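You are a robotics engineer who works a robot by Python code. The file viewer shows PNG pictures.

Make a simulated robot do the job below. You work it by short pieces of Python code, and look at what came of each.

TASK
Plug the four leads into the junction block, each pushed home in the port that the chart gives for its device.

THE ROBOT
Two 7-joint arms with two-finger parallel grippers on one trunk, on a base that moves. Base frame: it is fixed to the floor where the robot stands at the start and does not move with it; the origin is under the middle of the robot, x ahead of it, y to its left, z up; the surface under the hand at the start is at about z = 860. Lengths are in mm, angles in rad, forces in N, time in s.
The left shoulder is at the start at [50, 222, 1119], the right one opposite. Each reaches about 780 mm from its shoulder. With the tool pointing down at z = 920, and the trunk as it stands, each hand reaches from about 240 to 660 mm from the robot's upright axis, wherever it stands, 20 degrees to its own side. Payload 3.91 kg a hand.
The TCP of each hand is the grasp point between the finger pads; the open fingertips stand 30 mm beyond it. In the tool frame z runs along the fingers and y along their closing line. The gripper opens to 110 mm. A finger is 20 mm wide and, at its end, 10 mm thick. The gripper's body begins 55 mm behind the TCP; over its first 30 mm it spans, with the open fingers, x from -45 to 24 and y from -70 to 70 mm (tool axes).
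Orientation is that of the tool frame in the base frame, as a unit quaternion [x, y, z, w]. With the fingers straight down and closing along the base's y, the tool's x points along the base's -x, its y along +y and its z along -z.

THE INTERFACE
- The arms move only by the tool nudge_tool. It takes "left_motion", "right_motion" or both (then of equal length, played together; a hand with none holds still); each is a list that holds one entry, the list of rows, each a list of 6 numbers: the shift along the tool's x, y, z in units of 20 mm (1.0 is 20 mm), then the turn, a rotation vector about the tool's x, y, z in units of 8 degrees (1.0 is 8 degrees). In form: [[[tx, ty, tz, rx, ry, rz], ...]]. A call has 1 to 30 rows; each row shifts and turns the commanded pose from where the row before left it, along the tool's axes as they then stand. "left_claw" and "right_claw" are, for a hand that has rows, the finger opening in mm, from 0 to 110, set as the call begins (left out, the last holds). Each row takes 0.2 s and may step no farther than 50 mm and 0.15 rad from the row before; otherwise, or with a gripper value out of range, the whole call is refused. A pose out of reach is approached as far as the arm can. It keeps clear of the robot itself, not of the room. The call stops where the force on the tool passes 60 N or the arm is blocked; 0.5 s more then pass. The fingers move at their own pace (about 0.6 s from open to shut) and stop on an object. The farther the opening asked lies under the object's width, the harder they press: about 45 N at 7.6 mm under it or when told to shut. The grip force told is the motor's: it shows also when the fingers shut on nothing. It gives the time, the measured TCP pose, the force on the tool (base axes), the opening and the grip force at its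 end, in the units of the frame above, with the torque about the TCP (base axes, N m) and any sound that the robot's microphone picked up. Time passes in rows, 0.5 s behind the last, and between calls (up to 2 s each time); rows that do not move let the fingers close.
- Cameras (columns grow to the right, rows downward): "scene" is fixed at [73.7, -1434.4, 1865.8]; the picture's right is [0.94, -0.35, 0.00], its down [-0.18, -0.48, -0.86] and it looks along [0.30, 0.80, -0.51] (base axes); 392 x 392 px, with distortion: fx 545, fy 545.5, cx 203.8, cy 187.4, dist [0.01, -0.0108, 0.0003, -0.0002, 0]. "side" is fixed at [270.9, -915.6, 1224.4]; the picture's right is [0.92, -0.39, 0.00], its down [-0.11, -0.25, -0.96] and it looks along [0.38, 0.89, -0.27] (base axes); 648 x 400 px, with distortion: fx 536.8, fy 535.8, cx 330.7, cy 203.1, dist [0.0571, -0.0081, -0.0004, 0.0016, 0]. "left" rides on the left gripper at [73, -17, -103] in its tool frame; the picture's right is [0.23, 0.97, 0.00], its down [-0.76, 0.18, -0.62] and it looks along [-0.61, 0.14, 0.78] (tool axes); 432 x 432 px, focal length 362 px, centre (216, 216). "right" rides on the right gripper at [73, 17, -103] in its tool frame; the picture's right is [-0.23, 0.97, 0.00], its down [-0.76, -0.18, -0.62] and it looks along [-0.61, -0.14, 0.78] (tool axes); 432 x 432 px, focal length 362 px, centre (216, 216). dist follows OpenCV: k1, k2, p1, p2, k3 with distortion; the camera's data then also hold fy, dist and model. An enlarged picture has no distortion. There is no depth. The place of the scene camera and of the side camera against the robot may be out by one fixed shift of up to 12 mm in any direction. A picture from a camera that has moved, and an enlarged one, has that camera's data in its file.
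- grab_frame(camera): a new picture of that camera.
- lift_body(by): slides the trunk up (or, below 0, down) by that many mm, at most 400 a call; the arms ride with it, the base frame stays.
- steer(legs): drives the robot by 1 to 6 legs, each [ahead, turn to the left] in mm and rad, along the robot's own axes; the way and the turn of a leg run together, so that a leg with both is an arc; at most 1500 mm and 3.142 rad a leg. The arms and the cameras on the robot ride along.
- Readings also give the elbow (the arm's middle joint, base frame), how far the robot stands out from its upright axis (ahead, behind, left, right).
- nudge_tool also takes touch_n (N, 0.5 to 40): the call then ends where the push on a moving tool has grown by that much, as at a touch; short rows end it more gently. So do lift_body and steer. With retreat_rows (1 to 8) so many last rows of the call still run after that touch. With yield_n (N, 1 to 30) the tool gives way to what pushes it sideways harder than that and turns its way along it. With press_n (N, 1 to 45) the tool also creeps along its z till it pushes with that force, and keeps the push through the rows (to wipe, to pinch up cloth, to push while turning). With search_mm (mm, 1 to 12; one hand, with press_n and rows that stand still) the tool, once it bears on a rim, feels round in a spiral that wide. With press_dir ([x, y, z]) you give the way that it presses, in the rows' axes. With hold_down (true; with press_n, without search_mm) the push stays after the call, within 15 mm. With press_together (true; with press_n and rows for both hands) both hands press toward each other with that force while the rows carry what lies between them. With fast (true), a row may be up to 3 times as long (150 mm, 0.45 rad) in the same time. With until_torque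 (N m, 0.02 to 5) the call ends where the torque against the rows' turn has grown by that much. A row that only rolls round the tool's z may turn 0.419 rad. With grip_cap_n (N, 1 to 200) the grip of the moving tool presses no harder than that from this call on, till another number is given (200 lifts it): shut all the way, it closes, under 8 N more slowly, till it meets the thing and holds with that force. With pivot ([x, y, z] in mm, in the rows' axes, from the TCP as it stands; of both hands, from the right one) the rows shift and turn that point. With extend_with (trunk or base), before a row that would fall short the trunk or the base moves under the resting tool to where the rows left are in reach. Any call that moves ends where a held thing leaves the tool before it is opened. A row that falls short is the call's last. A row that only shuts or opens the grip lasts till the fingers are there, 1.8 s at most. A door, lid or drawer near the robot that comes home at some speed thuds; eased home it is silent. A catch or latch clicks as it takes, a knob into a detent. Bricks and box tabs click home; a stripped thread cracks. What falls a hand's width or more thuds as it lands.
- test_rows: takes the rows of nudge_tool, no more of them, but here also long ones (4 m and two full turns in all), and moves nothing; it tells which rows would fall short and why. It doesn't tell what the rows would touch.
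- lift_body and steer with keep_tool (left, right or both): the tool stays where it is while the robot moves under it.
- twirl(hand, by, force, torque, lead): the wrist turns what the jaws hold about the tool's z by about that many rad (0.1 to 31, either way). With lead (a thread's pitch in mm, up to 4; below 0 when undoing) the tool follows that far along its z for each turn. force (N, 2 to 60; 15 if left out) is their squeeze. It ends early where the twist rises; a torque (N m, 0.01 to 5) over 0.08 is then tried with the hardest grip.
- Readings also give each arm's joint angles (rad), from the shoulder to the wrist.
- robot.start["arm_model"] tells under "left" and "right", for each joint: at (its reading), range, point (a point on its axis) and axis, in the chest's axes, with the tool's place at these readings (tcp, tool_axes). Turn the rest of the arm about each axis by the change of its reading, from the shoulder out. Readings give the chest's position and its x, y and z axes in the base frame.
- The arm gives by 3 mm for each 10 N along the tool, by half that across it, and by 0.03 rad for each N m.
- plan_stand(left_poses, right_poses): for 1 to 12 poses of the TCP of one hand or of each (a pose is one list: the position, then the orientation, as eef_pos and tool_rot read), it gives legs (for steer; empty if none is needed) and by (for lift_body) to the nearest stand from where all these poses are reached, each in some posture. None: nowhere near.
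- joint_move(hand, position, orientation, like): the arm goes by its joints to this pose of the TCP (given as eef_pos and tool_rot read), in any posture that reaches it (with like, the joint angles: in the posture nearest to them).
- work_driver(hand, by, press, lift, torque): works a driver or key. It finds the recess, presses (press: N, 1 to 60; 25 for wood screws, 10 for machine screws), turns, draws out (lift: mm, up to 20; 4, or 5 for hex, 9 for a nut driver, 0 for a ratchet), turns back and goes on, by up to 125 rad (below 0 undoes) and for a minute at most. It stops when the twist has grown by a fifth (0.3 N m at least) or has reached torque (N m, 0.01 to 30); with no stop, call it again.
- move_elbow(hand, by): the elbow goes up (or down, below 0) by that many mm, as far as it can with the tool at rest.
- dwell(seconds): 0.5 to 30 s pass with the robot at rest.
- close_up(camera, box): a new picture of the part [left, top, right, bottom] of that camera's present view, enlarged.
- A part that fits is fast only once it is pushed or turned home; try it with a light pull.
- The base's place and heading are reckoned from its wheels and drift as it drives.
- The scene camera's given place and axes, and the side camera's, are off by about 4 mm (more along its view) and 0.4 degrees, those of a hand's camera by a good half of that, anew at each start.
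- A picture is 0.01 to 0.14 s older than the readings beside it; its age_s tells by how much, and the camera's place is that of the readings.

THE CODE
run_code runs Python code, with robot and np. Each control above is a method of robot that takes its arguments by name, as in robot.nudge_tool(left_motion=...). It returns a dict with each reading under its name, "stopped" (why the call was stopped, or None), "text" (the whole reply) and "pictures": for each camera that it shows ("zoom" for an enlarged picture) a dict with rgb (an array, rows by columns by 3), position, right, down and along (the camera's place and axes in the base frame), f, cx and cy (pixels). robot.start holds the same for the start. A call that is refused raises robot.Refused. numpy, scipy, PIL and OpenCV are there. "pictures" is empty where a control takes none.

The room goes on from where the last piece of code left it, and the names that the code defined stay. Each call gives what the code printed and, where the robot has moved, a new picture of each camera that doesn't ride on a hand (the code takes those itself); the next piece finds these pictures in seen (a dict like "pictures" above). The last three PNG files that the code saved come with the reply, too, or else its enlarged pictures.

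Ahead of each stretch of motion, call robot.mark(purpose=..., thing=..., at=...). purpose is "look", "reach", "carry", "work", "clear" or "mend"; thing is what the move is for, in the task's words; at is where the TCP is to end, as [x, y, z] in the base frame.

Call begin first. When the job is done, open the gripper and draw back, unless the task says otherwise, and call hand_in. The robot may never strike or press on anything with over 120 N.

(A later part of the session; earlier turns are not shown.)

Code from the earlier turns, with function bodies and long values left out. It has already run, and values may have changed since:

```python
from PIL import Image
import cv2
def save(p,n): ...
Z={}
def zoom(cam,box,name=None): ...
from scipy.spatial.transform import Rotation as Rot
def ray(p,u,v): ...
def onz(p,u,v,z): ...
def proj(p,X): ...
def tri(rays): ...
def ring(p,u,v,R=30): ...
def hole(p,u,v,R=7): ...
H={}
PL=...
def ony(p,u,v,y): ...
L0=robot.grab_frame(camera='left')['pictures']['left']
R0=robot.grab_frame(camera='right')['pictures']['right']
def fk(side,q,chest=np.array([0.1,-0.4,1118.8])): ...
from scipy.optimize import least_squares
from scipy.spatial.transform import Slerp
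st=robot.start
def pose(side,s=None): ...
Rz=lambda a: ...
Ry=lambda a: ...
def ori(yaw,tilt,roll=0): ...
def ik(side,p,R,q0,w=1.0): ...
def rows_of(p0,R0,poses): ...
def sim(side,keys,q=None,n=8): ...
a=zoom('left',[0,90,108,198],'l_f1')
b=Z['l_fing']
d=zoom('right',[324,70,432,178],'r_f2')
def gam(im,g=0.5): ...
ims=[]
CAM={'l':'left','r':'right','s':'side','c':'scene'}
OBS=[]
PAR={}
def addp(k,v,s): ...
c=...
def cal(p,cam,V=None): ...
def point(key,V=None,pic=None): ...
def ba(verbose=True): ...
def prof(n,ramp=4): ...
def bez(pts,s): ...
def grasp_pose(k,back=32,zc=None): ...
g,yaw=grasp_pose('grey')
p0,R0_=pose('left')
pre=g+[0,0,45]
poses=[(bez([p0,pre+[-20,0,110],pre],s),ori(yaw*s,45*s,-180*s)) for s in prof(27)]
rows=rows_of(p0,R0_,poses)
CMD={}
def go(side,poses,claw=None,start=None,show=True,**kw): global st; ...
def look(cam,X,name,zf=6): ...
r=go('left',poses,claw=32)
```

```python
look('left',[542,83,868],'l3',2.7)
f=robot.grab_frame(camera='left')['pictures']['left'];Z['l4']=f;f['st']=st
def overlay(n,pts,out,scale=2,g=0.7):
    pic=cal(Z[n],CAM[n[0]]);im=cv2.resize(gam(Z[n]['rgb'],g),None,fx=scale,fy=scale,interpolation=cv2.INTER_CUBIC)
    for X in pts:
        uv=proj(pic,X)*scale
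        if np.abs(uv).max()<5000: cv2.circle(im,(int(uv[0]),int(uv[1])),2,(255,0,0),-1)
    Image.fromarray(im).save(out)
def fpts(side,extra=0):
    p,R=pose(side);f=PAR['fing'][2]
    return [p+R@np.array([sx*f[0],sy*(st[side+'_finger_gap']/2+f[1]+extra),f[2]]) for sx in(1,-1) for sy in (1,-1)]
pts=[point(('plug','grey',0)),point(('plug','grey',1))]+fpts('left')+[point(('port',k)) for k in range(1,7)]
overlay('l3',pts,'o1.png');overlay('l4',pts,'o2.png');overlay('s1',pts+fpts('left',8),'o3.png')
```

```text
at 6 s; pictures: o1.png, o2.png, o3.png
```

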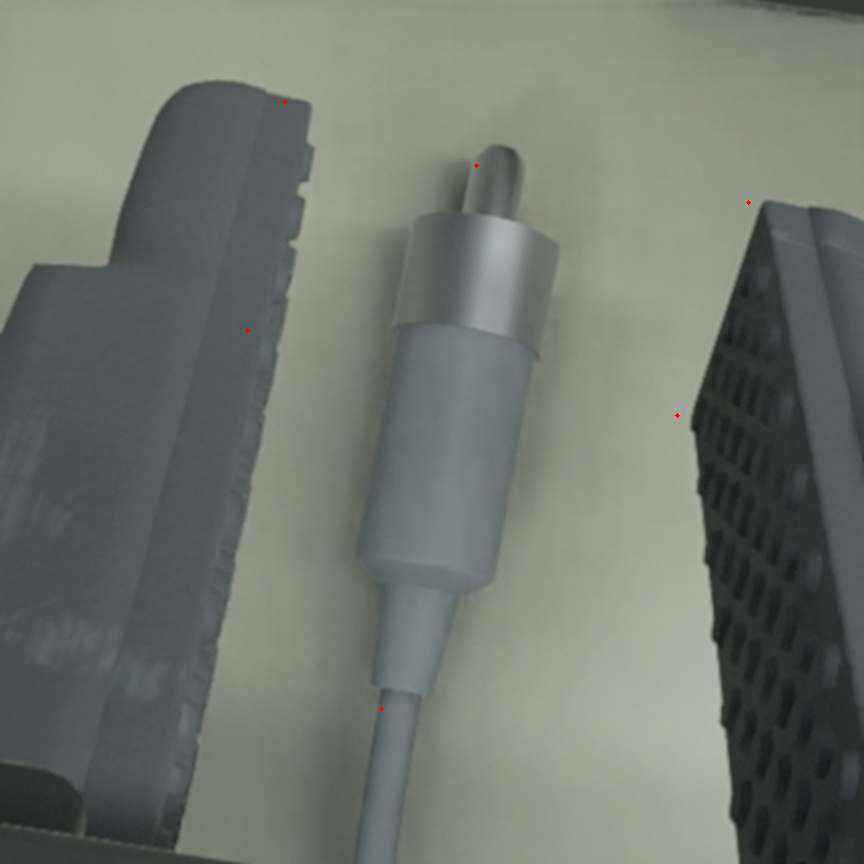

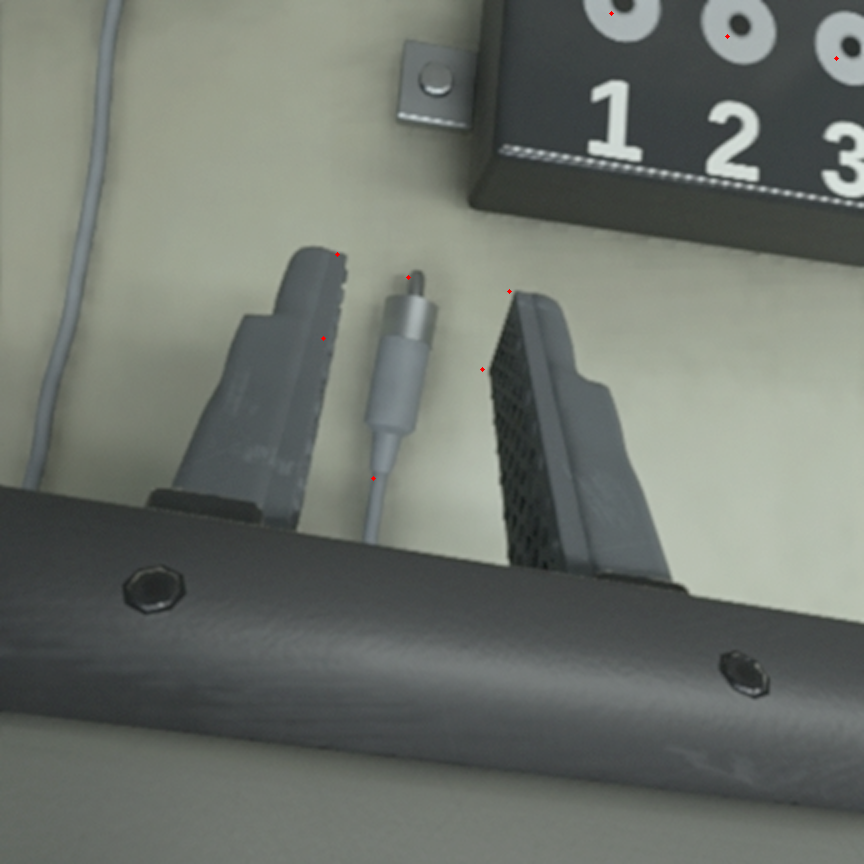

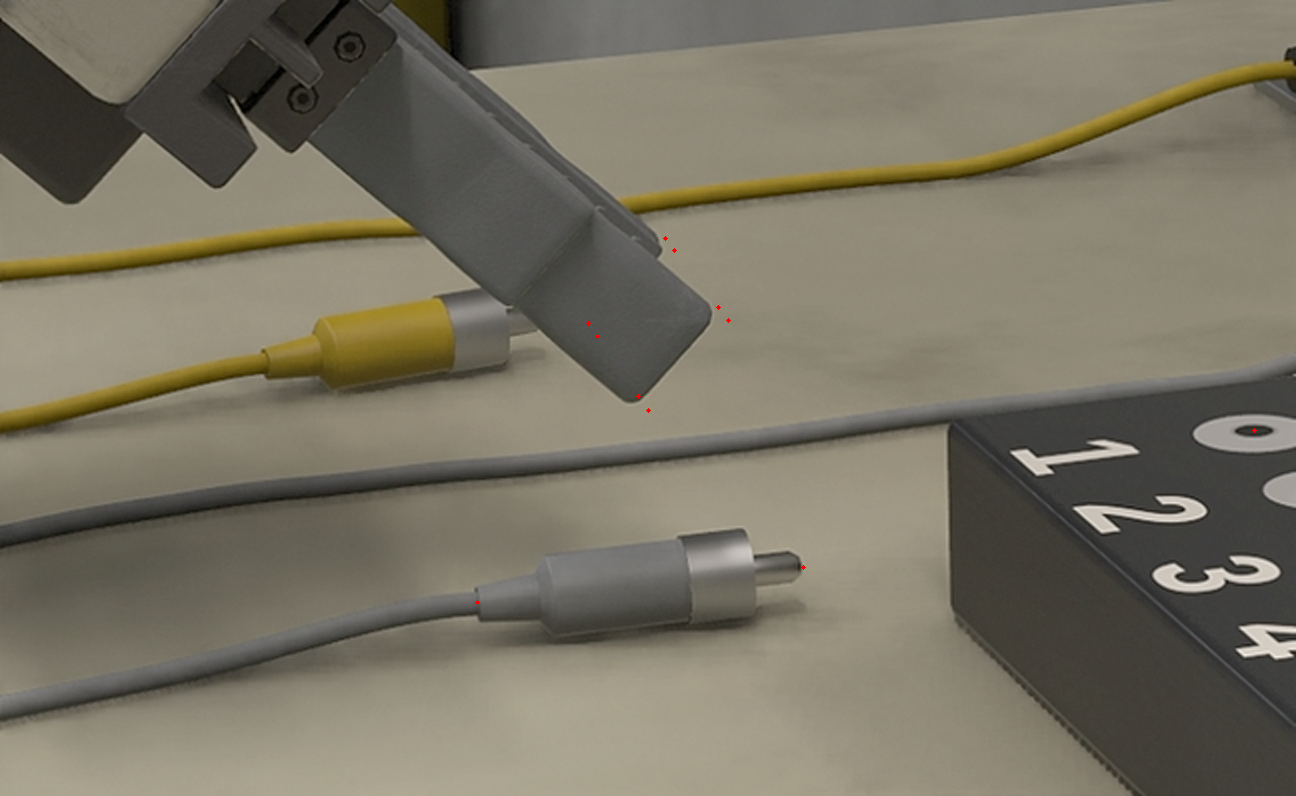

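```python
def camM(p):
    M=np.array([p['right'],p['down'],p['along']]).T;U,_,Vt=np.linalg.svd(M);return U@Vt
HE={}
for side,pic in(('left',L0),('right',R0)):
    p,R=pose(side,robot.start);HE[side]=(R.T@(pic['position']-p),R.T@camM(pic));print(HE[side][0],np.array2string(HE[side][1].T,precision=4))
def toolpose(pic,side):
    R=camM(pic)@HE[side][1].T;return pic['position']-R@HE[side][0],R
for n in ('l_f1','l_fing','l_blk','l1','l2','l3','l4'):
    p,R=toolpose(Z[n],'left');print(n,p,np.array2string(Rot.from_matrix(R).as_quat(),precision=4))
print(CMD['left'][0]);print(robot.grab_frame(camera='left').keys())
```

```text
[  71.23  -16.86 -102.9 ] [[ 0.2276  0.9738  0.0009]
 [-0.7612  0.1785 -0.6234]
 [-0.6072  0.1412  0.7819]]
[  72.4   17.1 -104.7] [[-0.2272  0.9739  0.0006]
 [-0.7625 -0.1774 -0.6222]
 [-0.6059 -0.1418  0.7828]]
l_f1 [ 396.9   71.9 1197.7] [-0.001  1.    -0.    -0.   ]
l_fing [ 396.9   71.9 1197.7] [-0.001  1.    -0.    -0.   ]
l_blk [ 396.9   71.9 1197.7] [-0.001  1.    -0.    -0.   ]
l1 [525.98  84.04 935.41] [ 0.9225 -0.0356  0.3839  0.0168]
l2 [525.98  84.04 935.41] [ 0.9225 -0.0356  0.3839  0.0168]
l3 [525.98  84.04 935.41] [ 0.9225 -0.0356  0.3839  0.0168]
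l4 [525.98  84.04 935.41] [ 0.9225 -0.0356  0.3839  0.0168]
[524.18  84.73 933.95]
dict_keys(['stopped', 'text', 'taken', 'pictures'])
at 6 s; pictures: none, as the robot has not moved
```

```python
def orth(M):
    U,_,Vt=np.linalg.svd(M);return U@Vt
HE={'left':(np.array([73,-17,-103.]),orth(np.array([[.2274,.9738,0],[-.7618,.178,-.6228],[-.6065,.1416,.7823]]).T)),
    'right':(np.array([73,17,-103.]),orth(np.array([[-.2274,.9738,0],[-.7618,-.178,-.6228],[-.6065,-.1416,.7823]]).T))}
def rest(name,side,pic,s=None):
    p1,R1=pose(side,s);p2,R2=toolpose(pic,side)
    R=orth(R1+R2);REST[name]=(R,(s or st)[side+'_finger_gap']);addp(name,np.r_[(p1+p2)/2,0,0,0],[.55]*3+[.0012]*3)
    print('rest',name,p1,p2)
REST={}
def restpose(name,V=None):
    v=(V[name] if V else PAR[name][2]);return v[:3],Rot.from_rotvec(v[3:]).as_matrix()@REST[name][0]
def cal(p,cam,V=None):
    V=V or {k:v[2] for k,v in PAR.items()}
    M=np.array([p['right'],p['down'],p['along']]).T;e=V[cam];pos=p['position']
    if cam in HE and 'rest' in p:
        t,R=restpose(p['rest'],V);pos=t+R@HE[cam][0];M=R@HE[cam][1]
    pos=pos+M@e[:3]+(V['shift'] if cam in('side','scene') else 0)
    M=M@Rot.from_rotvec(e[3:]).as_matrix()
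    q=dict(p);q.update(position=pos,right=M[:,0],down=M[:,1],along=M[:,2]);return q
_point=point
def point(key,V=None,pic=None):
    V=V or {k:v[2] for k,v in PAR.items()}
    if key[0]=='fing':
        p,R=restpose(pic['rest'],V);f=V['fing'];ex=key[4] if len(key)>4 else 0
        return p+R@np.array([key[2]*f[0],key[3]*(REST[pic['rest']][1]/2+f[1]+ex),f[2]])
    if key[0]=='held':
        p,R=restpose(pic['hrest'] if 'hrest' in pic else pic['rest'],V);h=V[key[1]]
        return p+R@(h[:3]-key[2]*np.array([np.cos(h[3])*np.cos(h[4]),np.sin(h[4]),np.sin(h[3])*np.cos(h[4])]))
    return _point(key,V,pic)
rest('L0','left',L0,robot.start);rest('R0','right',R0,robot.start);rest('L1','left',Z['l3'])
for n in Z:
    if n.startswith('l_'): Z[n]['rest']='L0'
    if n.startswith('r_'): Z[n]['rest']='R0'
for n in('l1','l2','l3','l4','s1'): Z[n]['rest']='L1'
OBS+=[('l3',('plug','grey',0),(250.5,72.5),2),('l3',('plug','grey',1),(201,345),1.5),
('l3',('fing','left',1,-1),(156,51),1.5),('l3',('fing','left',1,1),(382,100),1.5),('l3',('fing','left',-1,1),(346,210),2),
('l4',('port',2),(370,12),.6),('l4',('port',3),(425.7,23.2),.6),
('s1',('fing','left',1,-1,4),(358,157),2.5),('s1',('fing','left',-1,-1,4),(316,203),2.5)]
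ba()
g,yaw=grasp_pose('grey');print(g,yaw)
for n,q in (('l3',[(206,110),(279,121),(197,163),(270,177),(179,277),(247,290),(199,167),(267,178),(190,293),(229,298),(232,100),(259,103)]),):
    X=np.array([onz(cal(Z[n],'left'),*u,PAR['geo'][2][0]) for u in q]);print((X-point(('plug','grey',0)))@Rz(yaw))
```

```text
rest L0 [ 396.9   71.9 1197.7] [ 398.76   71.99 1197.66]
rest R0 [ 287.7 -182.2 1209.8] [ 288.21 -182.13 1211.44]
rest L1 [525.9  85.6 934.4] [524.7   84.06 934.06]
left [ 1.569  0.236 -1.158 -0.001  0.003  0.   ] +- [0.308 0.639 0.692 0.002 0.002 0.001]
right [-1.697  1.239  0.395 -0.004  0.007 -0.002] +- [0.333 0.621 0.68  0.002 0.002 0.001]
side [-0.22  -3.652  2.557  0.    -0.002  0.003] +- [2.455 2.541 3.485 0.002 0.002 0.003]
scene [-1.128  1.057  5.2   -0.007  0.005  0.003] +- [2.646 2.683 3.991 0.002 0.002 0.003]
shift [-0.619 12.807  5.59 ] +- [3.175 3.548 3.378]
blk [632.548  39.65  904.813   0.001  31.709] +- [0.758 0.522 0.929 0.002 0.076]
fing [ 9.978  2.02  30.066] +- [0.079 0.176 0.784]
geo [876.53   54.872] +- [0.983 0.317]
grey [567.906  80.324  -0.088] +- [0.701 0.557 0.007]
yel [563.799 237.566   0.12 ] +- [0.815 0.948 0.014]
or [ 575.492 -203.047   -0.033] +- [0.868 0.934 0.015]
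green [ 555.016 -315.983   -0.088] +- [0.907 1.041 0.014]
L0 [ 398.212   71.85  1197.76    -0.      -0.       0.   ] +- [0.505 0.493 0.518 0.001 0.001 0.001]
R0 [ 288.181 -181.526 1210.888    0.001   -0.001    0.001] +- [0.522 0.517 0.527 0.001 0.001 0.001]
L1 [524.744  84.156 933.519  -0.001  -0.     -0.001] +- [0.509 0.473 0.505 0.001 0.001 0.001]
rms 1.1385070364550305 [('s_plugsL', ('plug', 'grey', 1), [3.3, -0.1]), ('l3', ('plug', 'grey', 1), [-1.8, 4.0]), ('l3', ('fing', 'left', 1, 1), [2.9, 0.1]), ('s1', ('fing', 'left', 1, -1, 4), [-5.2, -2.9]), ('s1', ('fing', 'left', -1, -1, 4), [-4.1, -3.7])]
[521.94  84.36 897.74] -5.015853107144843
[[ -9.15   6.74   0.  ]
 [ -8.19  -7.53   0.  ]
 [-19.7    6.59   0.  ]
 [-19.45  -7.68   0.  ]
 [-41.85   6.03   0.  ]
 [-41.85  -7.06   0.  ]
 [-20.38   6.08   0.  ]
 [-19.77  -7.14   0.  ]
 [-44.43   3.46   0.  ]
 [-43.99  -3.95   0.  ]
 [ -6.1    2.17   0.  ]
 [ -5.53  -3.08   0.  ]]
at 6 s; pictures: none, as the robot has not moved
```

```python
OBS=[o for o in OBS if o[0]!='s1']+[('s1',('fing','left',1,1,4),(358,157),2.5),('s1',('fing','left',-1,1,4),(316,203),2.5)]
ba()
g,yaw=grasp_pose('grey');print(g,yaw)
for n,q in (('l3',[(206,110),(279,121),(197,163),(270,177),(179,277),(247,290),(199,167),(267,178),(190,293),(229,298),(232,100),(259,103)]),):
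    X=np.array([onz(cal(Z[n],'left'),*u,PAR['geo'][2][0]) for u in q]);print((X-point(('plug','grey',0)))@Rz(yaw))
# block corner bottom/top for table height
print(tri([ray(cal(Z['l1'],'left'),181,180),ray(cal(Z['s1'],'side'),476,305),ray(cal(Z['l_blk'],'left'),376,156)]))
print(tri([ray(cal(Z['l1'],'left'),221,106),ray(cal(Z['s1'],'side'),474,211),ray(cal(Z['l_blk'],'left'),369,194)]))
```

```text
left [ 2.25   0.524  1.04   0.    -0.002 -0.   ] +- [0.297 0.634 0.681 0.002 0.002 0.001]
right [-0.575  1.701  1.896 -0.002  0.    -0.002] +- [0.327 0.618 0.673 0.002 0.002 0.001]
side [-0.428 -1.985  2.706  0.001 -0.001 -0.001] +- [2.457 2.542 3.489 0.002 0.002 0.003]
scene [ 0.111  1.421 -1.336 -0.006  0.005  0.002] +- [2.65  2.686 3.999 0.002 0.002 0.003]
shift [-0.458  1.664  2.703] +- [3.174 3.576 3.377]
blk [637.62   37.461 897.424   0.001  32.043] +- [0.77  0.525 0.935 0.002 0.077]
fing [ 9.812  1.174 28.982] +- [0.077 0.166 0.784]
geo [868.465  55.877] +- [0.988 0.323]
grey [571.139  79.99   -0.086] +- [0.706 0.561 0.008]
yel [568.385 238.518   0.119] +- [0.825 0.953 0.014]
or [ 580.484 -207.456   -0.034] +- [0.877 0.949 0.015]
green [ 559.642 -321.894   -0.088] +- [0.915 1.061 0.014]
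L0 [ 397.649   71.812 1197.737   -0.       0.      -0.   ] +- [0.506 0.496 0.519 0.001 0.001 0.001]
R0 [ 288.074 -182.162 1210.603   -0.      -0.       0.   ] +- [0.522 0.518 0.527 0.001 0.001 0.001]
L1 [525.345  84.96  934.144   0.      0.     -0.   ] +- [0.509 0.476 0.506 0.001 0.001 0.001]
rms 0.30402198807129877 []
[525.17  83.96 889.68] -4.930392999118899
[[ -9.68   7.33   0.  ]
 [ -8.72  -7.45   0.  ]
 [-20.62   7.17   0.  ]
 [-20.38  -7.6    0.  ]
 [-43.57   6.58   0.  ]
 [-43.57  -6.97   0.  ]
 [-21.32   6.64   0.  ]
 [-20.7   -7.04   0.  ]
 [-46.24   3.92   0.  ]
 [-45.79  -3.75   0.  ]
 [ -6.54   2.6    0.  ]
 [ -5.95  -2.84   0.  ]]
(array([593.12,  66.43, 862.11]), [0.24093013401734223, 0.09111097740959599, 0.2993822462743609])
(array([593.57,  65.97, 896.32]), [0.24525735074704602, 0.6077882003729724, 0.4551119813088862])
at 6 s; pictures: none, as the robot has not moved
```

```python
def line(side,p1,R1,n,ramp=2):
    p0,R0=CMD.get(side) or pose(side)
    sl=Slerp([0,1],Rot.from_matrix([R0,R1]))
    return [(p0+(np.array(p1)-p0)*s,sl(min(s,1)).as_matrix()) for s in prof(n,ramp)]
CMD['left']=(restpose('L1')[0].copy(),CMD['left'][1])
g[2]=890.2
r=go('left',line('left',g,ori(yaw,45,180),8,3),touch_n=4)
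look('side',[545,83,880],'s2',6);look('left',[542,83,868],'l5',2.5)
```

```text
time_s: 8.2
left_eef_pos: [525.1, 82.9, 891.0]
left_tool_rot: [0.923, -0.04, 0.383, 0.016]
left_contact_force: [0.0, -0.3, -0.3]
left_moment: [0.01, 0.01, -0.03]
left_finger_gap: 31.7
left_grasp_force: 0.1
left_joint angles: [1.613, 0.531, -1.944, 1.89, -2.499, 1.126, 1.625]
left_elbow: [314.8, 355.9, 1124.8]
left joints allow a turn about the tool's z of: [5.061, -2.094]
robot x, y, heading: [0.5, -1.0, -0.001]
chest position: [-1.0, -0.5, 1120.9]
stopped None err [-0.07 -1.06  0.8 ] [ 0.06 -0.07 -0.01]
at 8 s; pictures: scene, side, s2.png, l5.png
```

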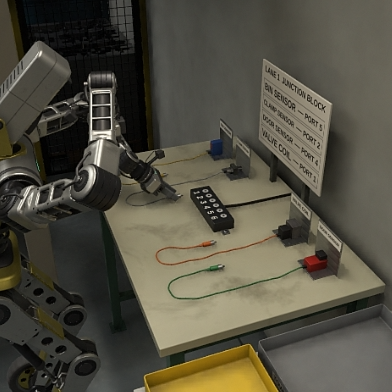

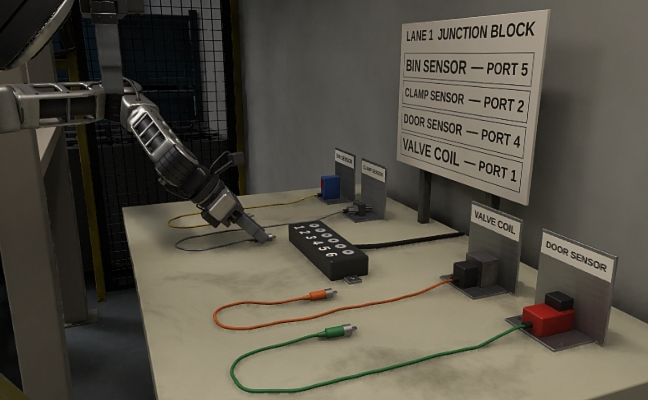

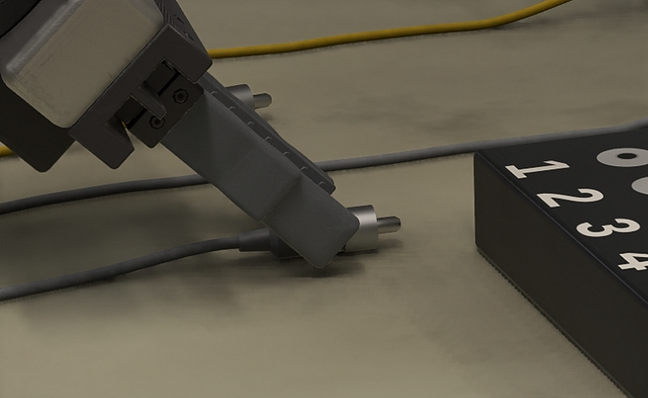

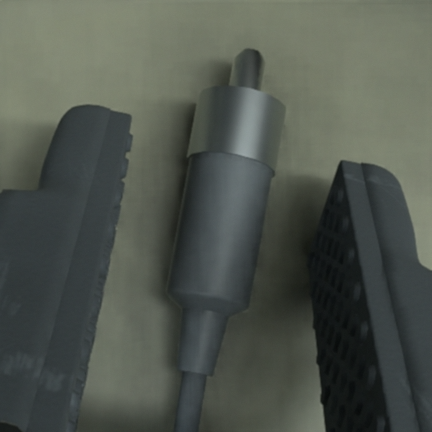

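```python
rest('L2','left',Z['l5']);Z['l5']['rest']=Z['s2']['rest']='L2'
OBS+=[('l5',('plug','grey',0),(250.5,48.5),2),('l5',('plug','grey',1),(195,372),1.5),('s2',('fing','left',1,1,4),(361.5,222),2.5),('s2',('fing','left',-1,1,4),(319,270),2.5)]
ba()
p,R=restpose('L2');print([R.T@(point(('plug','grey',j))-p) for j in (0,32/56,1)])
```

```text
rest L2 [525.1  82.9 891. ] [525.88  83.94 889.7 ]
left [ 2.3    0.6    1.024  0.    -0.002 -0.   ] +- [0.295 0.624 0.659 0.002 0.002 0.001]
right [-0.487  1.738  1.866 -0.002 -0.    -0.002] +- [0.319 0.612 0.656 0.002 0.002 0.001]
side [-0.417 -2.002  2.446  0.001 -0.    -0.001] +- [2.457 2.541 3.474 0.002 0.002 0.003]
scene [ 0.132  1.448 -1.416 -0.006  0.005  0.002] +- [2.649 2.685 3.985 0.002 0.002 0.003]
shift [-0.524  1.157  2.834] +- [3.169 3.496 3.359]
blk [637.746  37.148 897.31    0.001  32.049] +- [0.71  0.46  0.808 0.002 0.074]
fing [ 9.82   1.158 28.887] +- [0.076 0.162 0.758]
geo [868.327  55.912] +- [0.838 0.289]
grey [571.314  79.587  -0.088] +- [0.64  0.429 0.005]
yel [568.504 238.254   0.119] +- [0.777 0.891 0.014]
or [ 580.626 -207.803   -0.034] +- [0.83  0.906 0.014]
green [ 559.773 -322.294   -0.088] +- [0.877 1.    0.014]
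L0 [ 397.682   71.704 1197.699   -0.       0.      -0.   ] +- [0.502 0.486 0.518 0.001 0.001 0.001]
R0 [ 288.067 -182.218 1210.599   -0.      -0.       0.   ] +- [0.522 0.516 0.527 0.001 0.001 0.001]
L1 [525.495  84.658 934.07    0.      0.     -0.   ] +- [0.406 0.395 0.445 0.001 0.001 0.001]
L2 [525.312  83.896 890.47    0.      0.      0.   ] +- [0.395 0.378 0.465 0.001 0.001 0.001]
rms 0.330081719128217 []
[array([16.93,  0.3 , 48.35]), array([-5.62,  0.29, 25.73]), array([-22.54,   0.28,   8.76])]
at 8 s; pictures: none, as the robot has not moved
```

```python
p,R=CMD['left']
r=go('left',[(p+[0,-.3,-1.0],R)],touch_n=4,show=False);print(r['left_contact_force'],r['stopped'])
r=go('left',[CMD['left'] or pose('left')],claw=0)
look('side',[545,83,880],'s3',6);look('left',[542,83,868],'l6',2.5)
```

```text
[0.5, -0.3, -0.2] None
time_s: 9.2
left_eef_pos: [525.5, 82.3, 889.5]
left_tool_rot: [0.923, -0.04, 0.383, 0.017]
left_contact_force: [-0.8, 0.6, 0.0]
left_mean force: [0.01, -0.04, 0.12]
left_moment: [-0.04, -0.02, -0.02]
left_finger_gap: 12.6
left_grasp_force: 45.4
left_joint angles: [1.609, 0.527, -1.944, 1.888, -2.503, 1.126, 1.627]
left_elbow: [319.1, 356.3, 1123.6]
left joints allow a turn about the tool's z of: [5.061, -2.094]
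robot x, y, heading: [0.5, -1.0, -0.001]
chest position: [-1.0, -0.5, 1120.9]
stopped None err [ 0.33 -1.36  0.3 ] [-0.05 -0.07 -0.05]
at 9 s; pictures: scene, side, s3.png, l6.png
```

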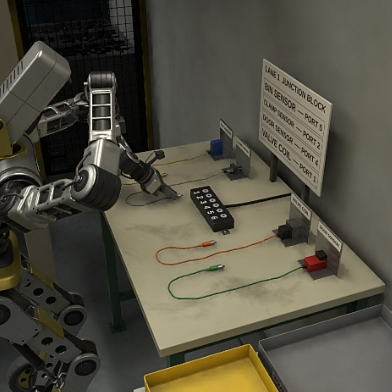

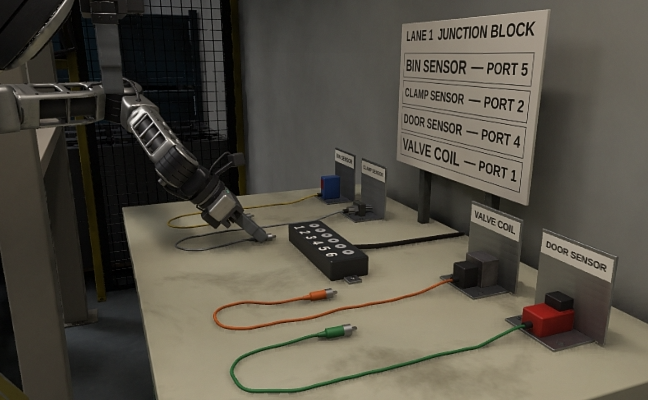

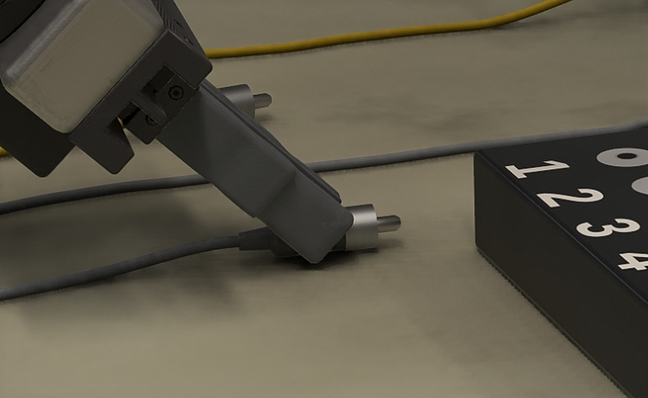

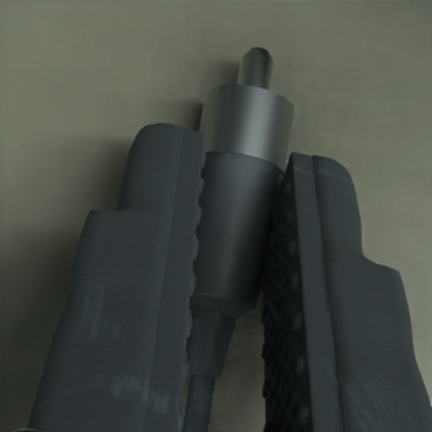

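```python
TIP=np.array([17.6,0,47.6])
def carry_poses(side,yaw0,port,yaw1=0,h=12,via=None,n=30,lead=3):
    p0,_=CMD[side];sg=-1 if side=='left' else 1
    R1=ori(yaw1,45,0);p1=point(('port',port))+[0,0,h]-R1@TIP
    via=via or [p0+[0,0,95],p1+[-25,0,35]]
    s=prof(n,3);a=np.r_[np.zeros(lead),prof(n-lead,3)]
    return [(bez([p0]+list(via)+[p1],si),ori(yaw0+(yaw1-yaw0)*ai,45,sg*180*(1-ai))) for si,ai in zip(s,a)]
poses=carry_poses('left',yaw,2)
print(np.array([np.r_[p,p+R@TIP] for p,R in poses[::3]]))
t=robot.test_rows(left_motion=[rows_of(*CMD['left'],poses)])['text'];print(t)
if t.startswith('every row'):
    robot.mark(purpose='carry',thing='plug of the clamp sensor lead (grey) to port 2',at=poses[-1][0].tolist())
    r=go('left',poses)
    X=point(('port',2))+[0,0,20]
    look('side',X,'s4',6);look('left',X,'l7',2.5);look('scene',X+[-60,40,0],'c1',3)
```

```text
[[525.18  83.64 891.61 571.11  79.68 870.39]
 [527.    81.52 914.74 572.88  77.07 893.52]
 [532.82  74.87 937.39 577.59  65.43 915.43]
 [541.8   64.93 954.36 583.83  50.34 929.94]
 [553.1   52.92 966.03 591.24  34.94 937.8 ]
 [565.86  40.08 972.78 599.49  21.   939.92]
 [579.23  27.66 974.98 608.37   9.96 937.38]
 [592.38  16.89 973.   617.62   2.92 931.25]
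 [604.44   9.01 967.22 626.93   0.64 922.5 ]
 [614.27   5.3  958.37 635.55   3.43 912.34]]
every row is in reach
time_s: 15.5
left_eef_pos: [617.0, 4.7, 954.9]
left_tool_rot: [0.0, 0.924, -0.001, 0.383]
left_contact_force: [-0.7, 1.1, -0.6]
left_moment: [0.0, -0.04, 0.02]
left_finger_gap: 12.6
left_grasp_force: 45.2
left_joint angles: [1.93, 0.045, -2.225, 1.337, -1.934, 0.862, -1.566]
left_elbow: [334.1, 222.3, 1215.7]
left joints allow a turn about the tool's z of: [1.396, -5.236]
robot x, y, heading: [0.5, -1.0, -0.001]
chest position: [-1.0, -0.5, 1121.0]
stopped None err [ 0.43 -0.4  -0.51] [-0.11 -0.03 -0.04]
at 16 s; pictures: scene, side, s4.png, l7.png, c1.png
```

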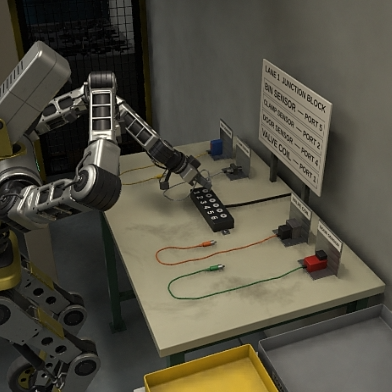

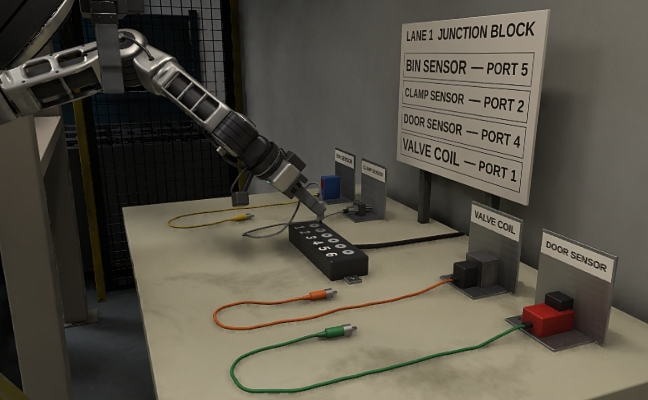

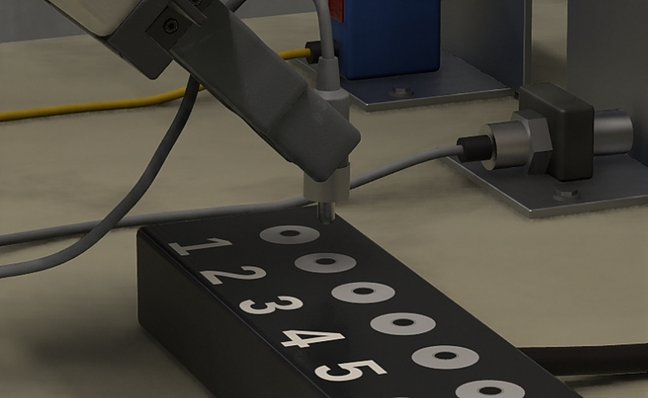

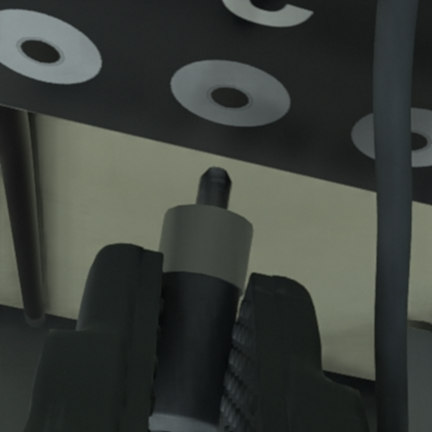

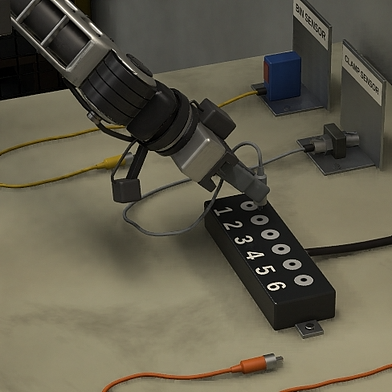

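```python
rest('L3','left',Z['l7']);Z['l7']['rest']=Z['s4']['rest']='L3'
addp('h_grey',[17.6,0,47.6,np.pi/4,0],[2,.7,2,.1,.03])
OBS+=[('l7',('port',2),(230,97.5),1),('l7',('port',3),(40.5,51.5),1),('l7',('held','h_grey',0),(216,170),2),
('s4',('held','h_grey',0),(327,224),1.2),('s4',('held','h_grey',56),(328,59),1.2),('s4',('port',2),hole(Z['s4'],325,261,5)[:2],.7),
('s4',('fing','left',-1,-1,4),(362.5,137),2.5),('s4',('fing','left',1,-1,4),(322,184),2.5)]
ba()
tip=point(('held','h_grey',0),None,Z['l7']);tail=point(('held','h_grey',56),None,Z['l7']);print(tip-point(('port',2)),tail-tip)
```

```text
rest L3 [617.    4.7 954.9] [617.2    4.27 955.45]
left [ 2.423  0.395  1.371  0.001 -0.003  0.   ] +- [0.284 0.593 0.595 0.002 0.002 0.001]
right [-0.385  1.513  2.192 -0.002 -0.001 -0.002] +- [0.308 0.583 0.612 0.002 0.002 0.001]
side [-0.494 -1.939  2.156  0.     0.    -0.001] +- [2.455 2.538 3.44  0.002 0.002 0.003]
scene [ 0.113  1.475 -1.246 -0.006  0.005  0.003] +- [2.648 2.685 3.976 0.002 0.002 0.003]
shift [-1.008  1.014  2.486] +- [3.149 3.39  3.265]
blk [637.615  36.663 896.803   0.001  32.036] +- [0.619 0.359 0.66  0.002 0.071]
fing [ 9.816  1.161 29.307] +- [0.074 0.149 0.708]
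geo [867.835  55.925] +- [0.741 0.283]
grey [571.292  79.283  -0.088] +- [0.594 0.392 0.005]
yel [568.555 237.884   0.118] +- [0.735 0.867 0.014]
or [ 580.41  -208.179   -0.035] +- [0.78  0.839 0.014]
green [ 559.501 -322.661   -0.088] +- [0.834 0.913 0.014]
L0 [ 397.628   71.586 1197.673   -0.001    0.      -0.   ] +- [0.498 0.482 0.514 0.001 0.001 0.001]
R0 [ 288.043 -182.282 1210.58    -0.      -0.      -0.   ] +- [0.52  0.513 0.526 0.001 0.001 0.001]
L1 [525.179  84.4   933.964   0.      0.     -0.   ] +- [0.373 0.36  0.412 0.001 0.001 0.001]
L2 [525.032  83.706 890.352   0.      0.      0.   ] +- [0.368 0.356 0.445 0.001 0.001 0.001]
L3 [617.78    5.121 955.463   0.     -0.      0.   ] +- [0.424 0.367 0.401 0.001 0.001 0.001]
h_grey [18.133 -0.492 46.882  0.78   0.014] +- [0.326 0.322 0.875 0.013 0.022]
rms 0.34303874567597376 []
[ 0.53 -0.13 12.72] [ 0.22 -0.66 56.  ]
at 16 s; pictures: none, as the robot has not moved
```

```python
p,R=CMD['left'];d=point(('port',2))-tip
p1=p+[d[0],d[1],-5];p2=p+d+[0,0,-9.5]
robot.mark(purpose='work',thing='push the clamp sensor plug home in port 2',at=p2.tolist())
poses=[(p+(p1-p)*.4,R),(p1,R)]+[(p1+(p2-p1)*s,R) for s in np.linspace(0,1,10)[1:]]
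r=go('left',poses,touch_n=8)
look('side',X,'s5',6);look('left',X,'l8',2.5)
```

```text
time_s: 19.5
left_eef_pos: [615.6, 4.0, 937.3]
left_tool_rot: [-0.001, 0.922, 0.001, 0.386]
left_contact_force: [-0.2, -0.7, 2.9]
left_moment: [-0.03, -0.07, -0.02]
left_finger_gap: 12.6
left_grasp_force: 45.5
left_joint angles: [1.864, 0.059, -2.185, 1.335, -2.026, 0.895, -1.539]
left_elbow: [340.2, 225.5, 1193.7]
left joints allow a turn about the tool's z of: [1.571, -5.236]
robot x, y, heading: [0.5, -1.0, -0.001]
chest position: [-1.2, -0.5, 1120.5]
stopped in row 11 (left hand): the force on the tool changed by as much as was asked; the commanded pose now lies on the row's line, as far along as the tool got
stopped stopped in row 11 (left hand): the force on the tool changed by as much as was asked; the commanded pose now lies on the row's line, as far along as the tool got err [-0.43 -1.23  4.1 ] [ 0.06 -0.43  0.15]
at 20 s; pictures: scene, side, s5.png, l8.png
```

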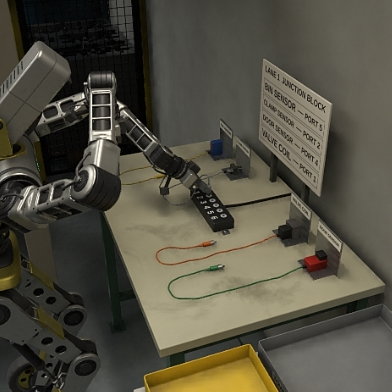

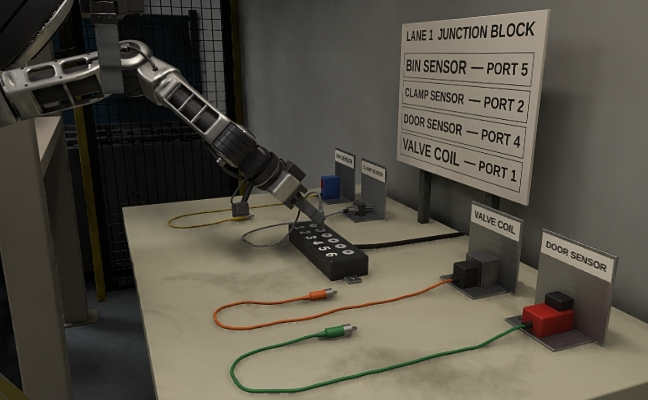

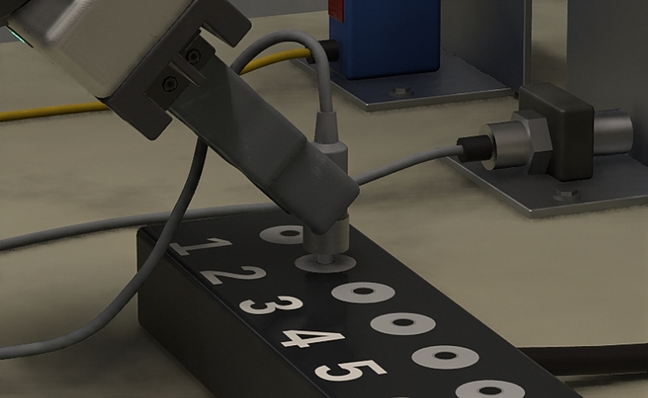

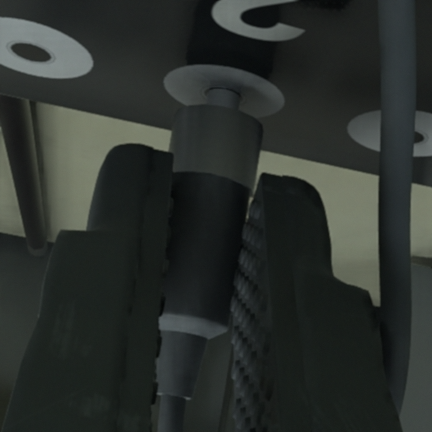

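```python
def press(side,N=22,n=5,lean=0.08):
    p,R=pose(side);h=R[:,2].copy();h[2]=0;h/=np.linalg.norm(h)
    d=R.T@(np.array([0,0,-1.])+lean*h);d/=np.linalg.norm(d)
    return go(side,[(p,R)]*n,start=(p,R),press_n=N,press_dir=d.tolist())
r=press('left')
look('side',X,'s6',6);look('left',X,'l9',2.5)
```

```text
time_s: 20.8
left_eef_pos: [614.5, 4.6, 932.3]
left_tool_rot: [-0.004, 0.92, 0.001, 0.392]
left_contact_force: [-5.0, 3.0, 20.5]
left_mean force: [-2.94, 1.36, 12.68]
left_moment: [0.1, -0.27, 0.06]
left_finger_gap: 12.6
left_grasp_force: 45.7
left_joint angles: [1.847, 0.054, -2.19, 1.326, -2.053, 0.89, -1.517]
left_elbow: [339.7, 221.2, 1189.5]
left joints allow a turn about the tool's z of: [1.571, -5.061]
robot x, y, heading: [0.5, -1.0, -0.001]
chest position: [-3.4, -0.5, 1119.1]
heard: snap
stopped None err [-1.1  0.6 -5. ] [-0.13 -0.72  0.32]
at 21 s; pictures: scene, side, s6.png, l9.png
```

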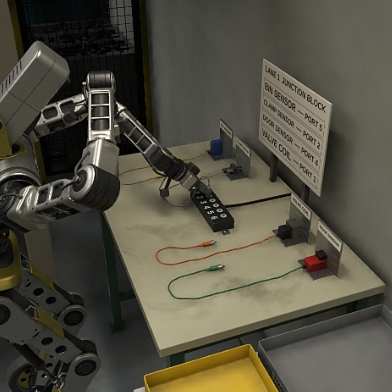

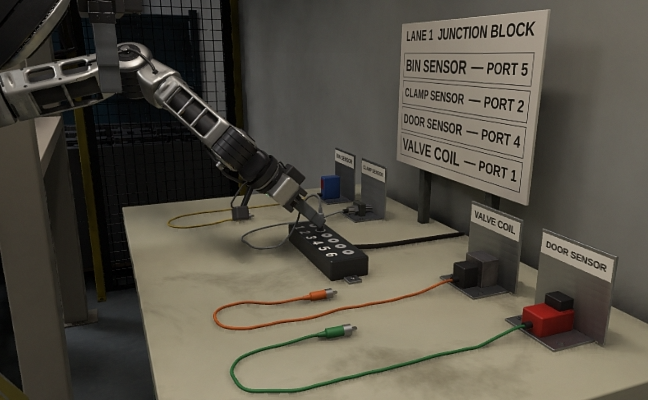

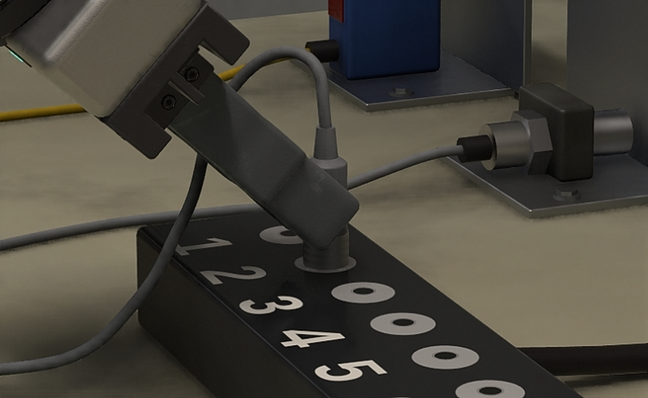

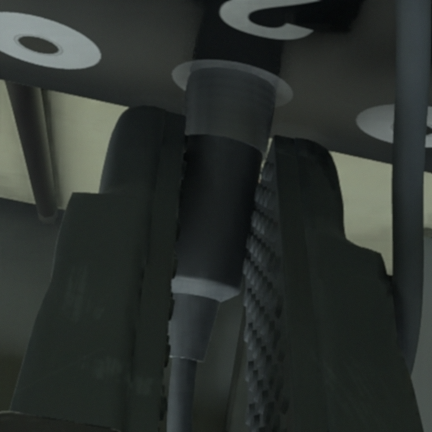

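```python
def pull(side,mm=1.0,n=3):
    p,R=pose(side)
    poses=[(p+[0,0,mm*(i+1)/n],R) for i in range(n)];poses+=[poses[-1]]*2
    return go(side,poses,start=(p,R))
robot.mark(purpose='work',thing='light pull on the clamp sensor plug in port 2',at=(pose('left')[0]+[0,0,1]).tolist())
r=pull('left')
look('side',X,'s7',6)
```

```text
time_s: 21.9
left_eef_pos: [614.4, 4.6, 932.2]
left_tool_rot: [-0.001, 0.919, 0.0, 0.393]
left_contact_force: [-4.0, 4.3, 18.8]
left_mean force: [-4.31, 4.03, 18.32]
left_moment: [0.11, -0.23, 0.1]
left_finger_gap: 12.6
left_grasp_force: 45.0
left_joint angles: [1.847, 0.056, -2.19, 1.33, -2.056, 0.89, -1.518]
left_elbow: [342.1, 221.9, 1187.9]
left joints allow a turn about the tool's z of: [1.571, -5.061]
robot x, y, heading: [0.5, -1.0, -0.001]
chest position: [-3.1, -0.4, 1119.0]
stopped None err [-0.1  0.  -1.1] [ 0.03 -0.15 -0.36]
at 22 s; pictures: scene, side, s7.png
```

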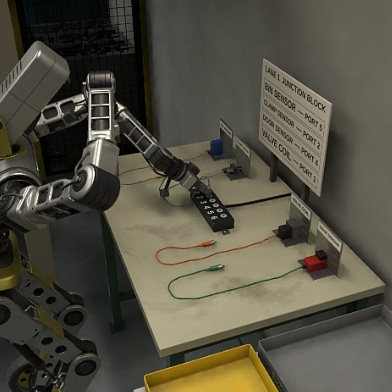

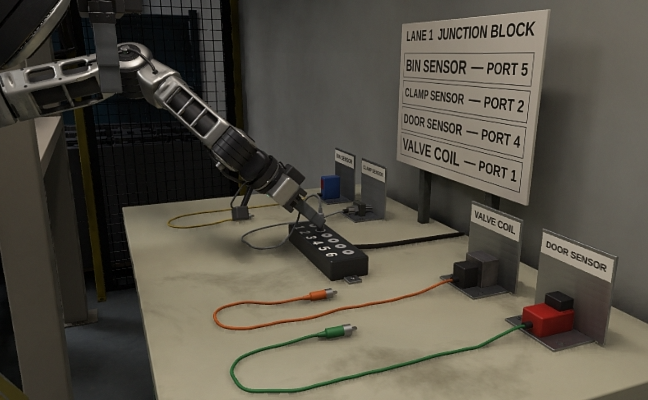

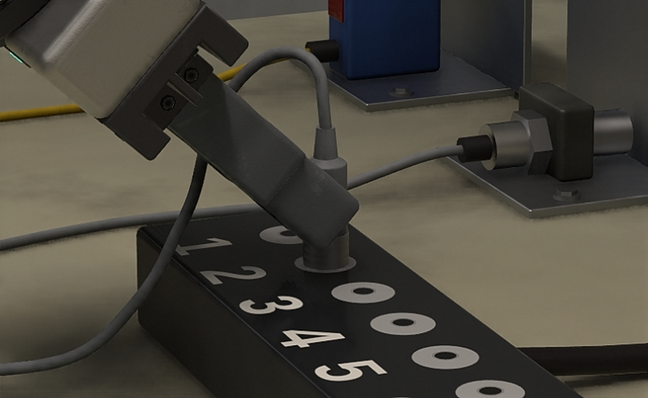

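```python
def pull(side,d,n=5):
    p,R=pose(side)
    poses=[(p+np.array(d)*s,R) for s in prof(n,2)];poses+=[poses[-1]]*2
    return go(side,poses,start=(p,R))
r=pull('left',[-1.2,.9,5.6])
look('side',X,'s7',6)
```

```text
time_s: 23.4
left_eef_pos: [614.7, 4.8, 932.4]
left_tool_rot: [0.001, 0.922, -0.003, 0.388]
left_contact_force: [0.0, 0.9, 8.6]
left_mean force: [-0.87, 0.39, 8.59]
left_moment: [0.06, -0.28, 0.02]
left_finger_gap: 12.6
left_grasp_force: 45.0
left_joint angles: [1.85, 0.061, -2.189, 1.333, -2.047, 0.887, -1.527]
left_elbow: [339.5, 225.7, 1189.8]
left joints allow a turn about the tool's z of: [1.571, -5.236]
robot x, y, heading: [0.5, -1.0, -0.001]
chest position: [-0.6, -0.1, 1119.3]
stopped None err [ 1.5 -0.7 -5.4] [-0.23  0.66 -0.35]
at 23 s; pictures: scene, side, s7.png
```

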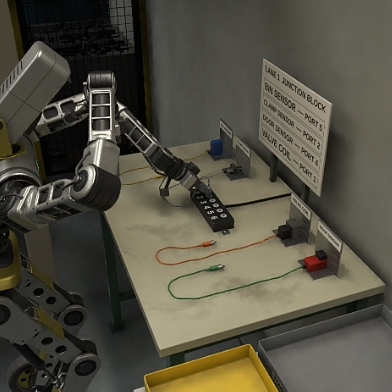

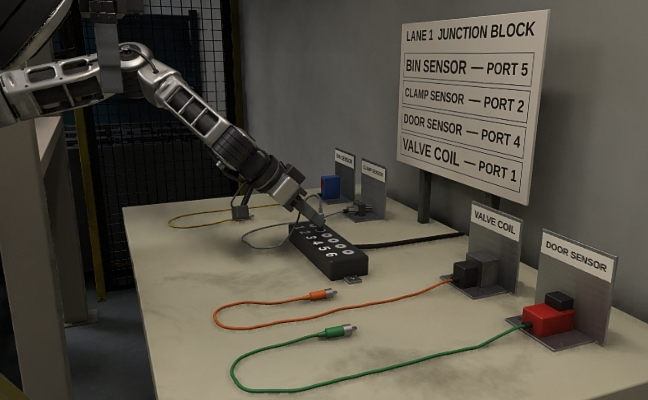

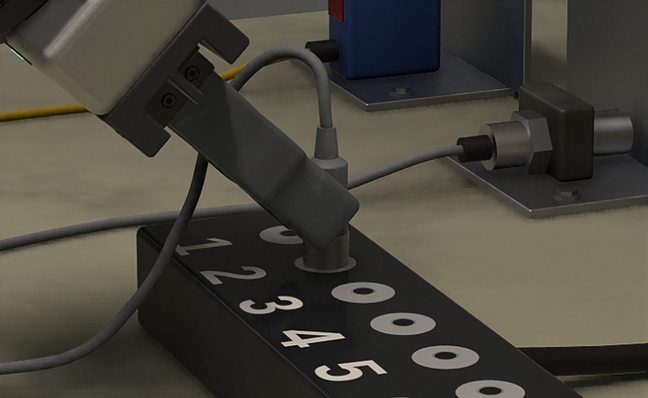

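```python
def pull(side,d,n=5,**kw):
    p,R=pose(side)
    poses=[(p+np.array(d)*(1-(1-s)**1.6),R) for s in np.linspace(0,1,n+1)[1:]];poses+=[poses[-1]]*2
    return go(side,poses,start=(p,R),**kw)
r=pull('left',[-.5,.1,6.5],n=6,touch_n=12)
look('side',X,'s7',6);look('scene',X+[-60,40,0],'c1',3)
```

```text
time_s: 25.2
left_eef_pos: [615.0, 4.9, 932.7]
left_tool_rot: [0.001, 0.923, -0.003, 0.385]
left_contact_force: [2.9, -0.2, -1.4]
left_mean force: [2.95, -1.24, -0.88]
left_moment: [-0.02, -0.17, 0.02]
left_finger_gap: 12.6
left_grasp_force: 44.8
left_joint angles: [1.852, 0.065, -2.185, 1.335, -2.035, 0.885, -1.541]
left_elbow: [341.0, 224.3, 1190.8]
left joints allow a turn about the tool's z of: [1.571, -5.236]
robot x, y, heading: [0.5, -1.0, -0.001]
chest position: [-0.1, 0.3, 1120.3]
stopped None err [ 0.8  0.  -6.2] [ 0.    0.36 -0.  ]
at 25 s; pictures: scene, side, s7.png, c1.png
```

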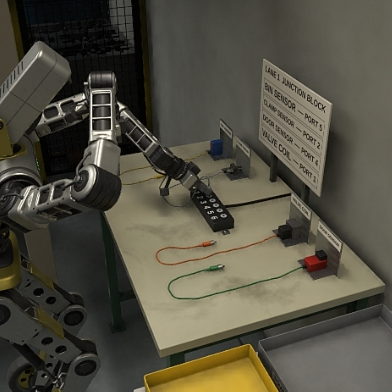

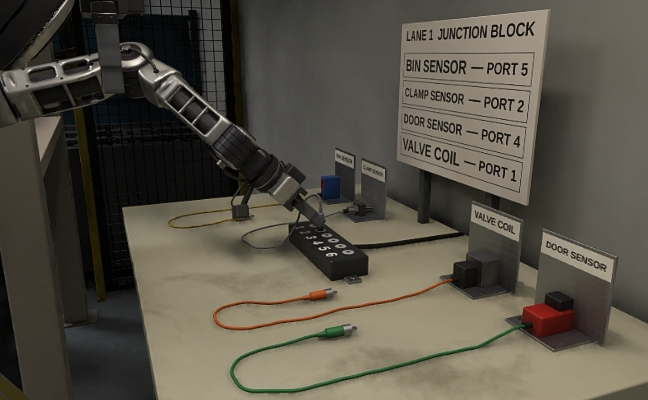

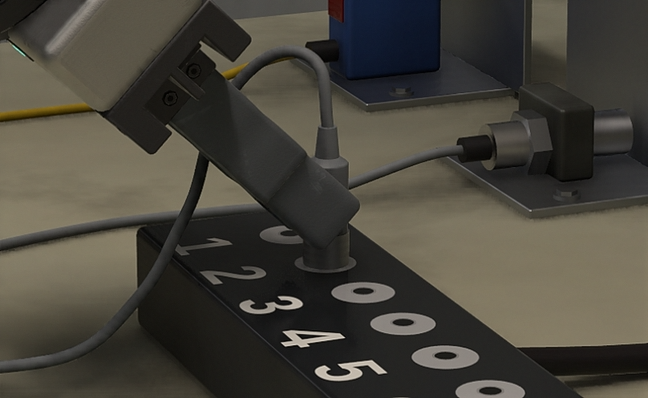

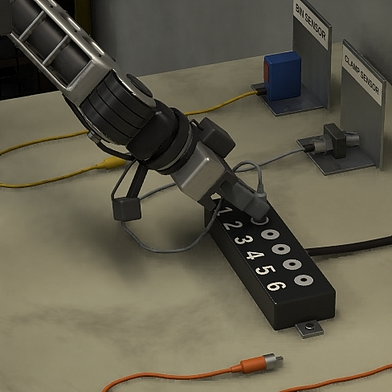

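```python
r=pull('left',[.8,-.3,2.0],n=2)
look('side',X,'s7',6)
f=robot.grab_frame(camera='left')['pictures']['left'];Image.fromarray(gam(f['rgb'],.6)).resize((864,864)).save('o.png')
```

```text
time_s: 26.1
left_eef_pos: [615.5, 4.3, 933.7]
left_tool_rot: [0.001, 0.925, -0.004, 0.38]
left_contact_force: [0.8, 0.8, -6.5]
left_mean force: [0.95, -0.35, -5.06]
left_moment: [0.01, 0.06, -0.02]
left_finger_gap: 12.6
left_grasp_force: 45.2
left_joint angles: [1.852, 0.065, -2.182, 1.328, -2.018, 0.887, -1.557]
left_elbow: [341.0, 224.3, 1190.8]
left joints allow a turn about the tool's z of: [1.571, -5.236]
robot x, y, heading: [0.5, -1.0, -0.001]
chest position: [0.1, 0.4, 1120.3]
stopped None err [-0.3 -0.3 -1. ] [-0.1   0.62 -0.05]
at 26 s; pictures: scene, side, s7.png, o.png
```

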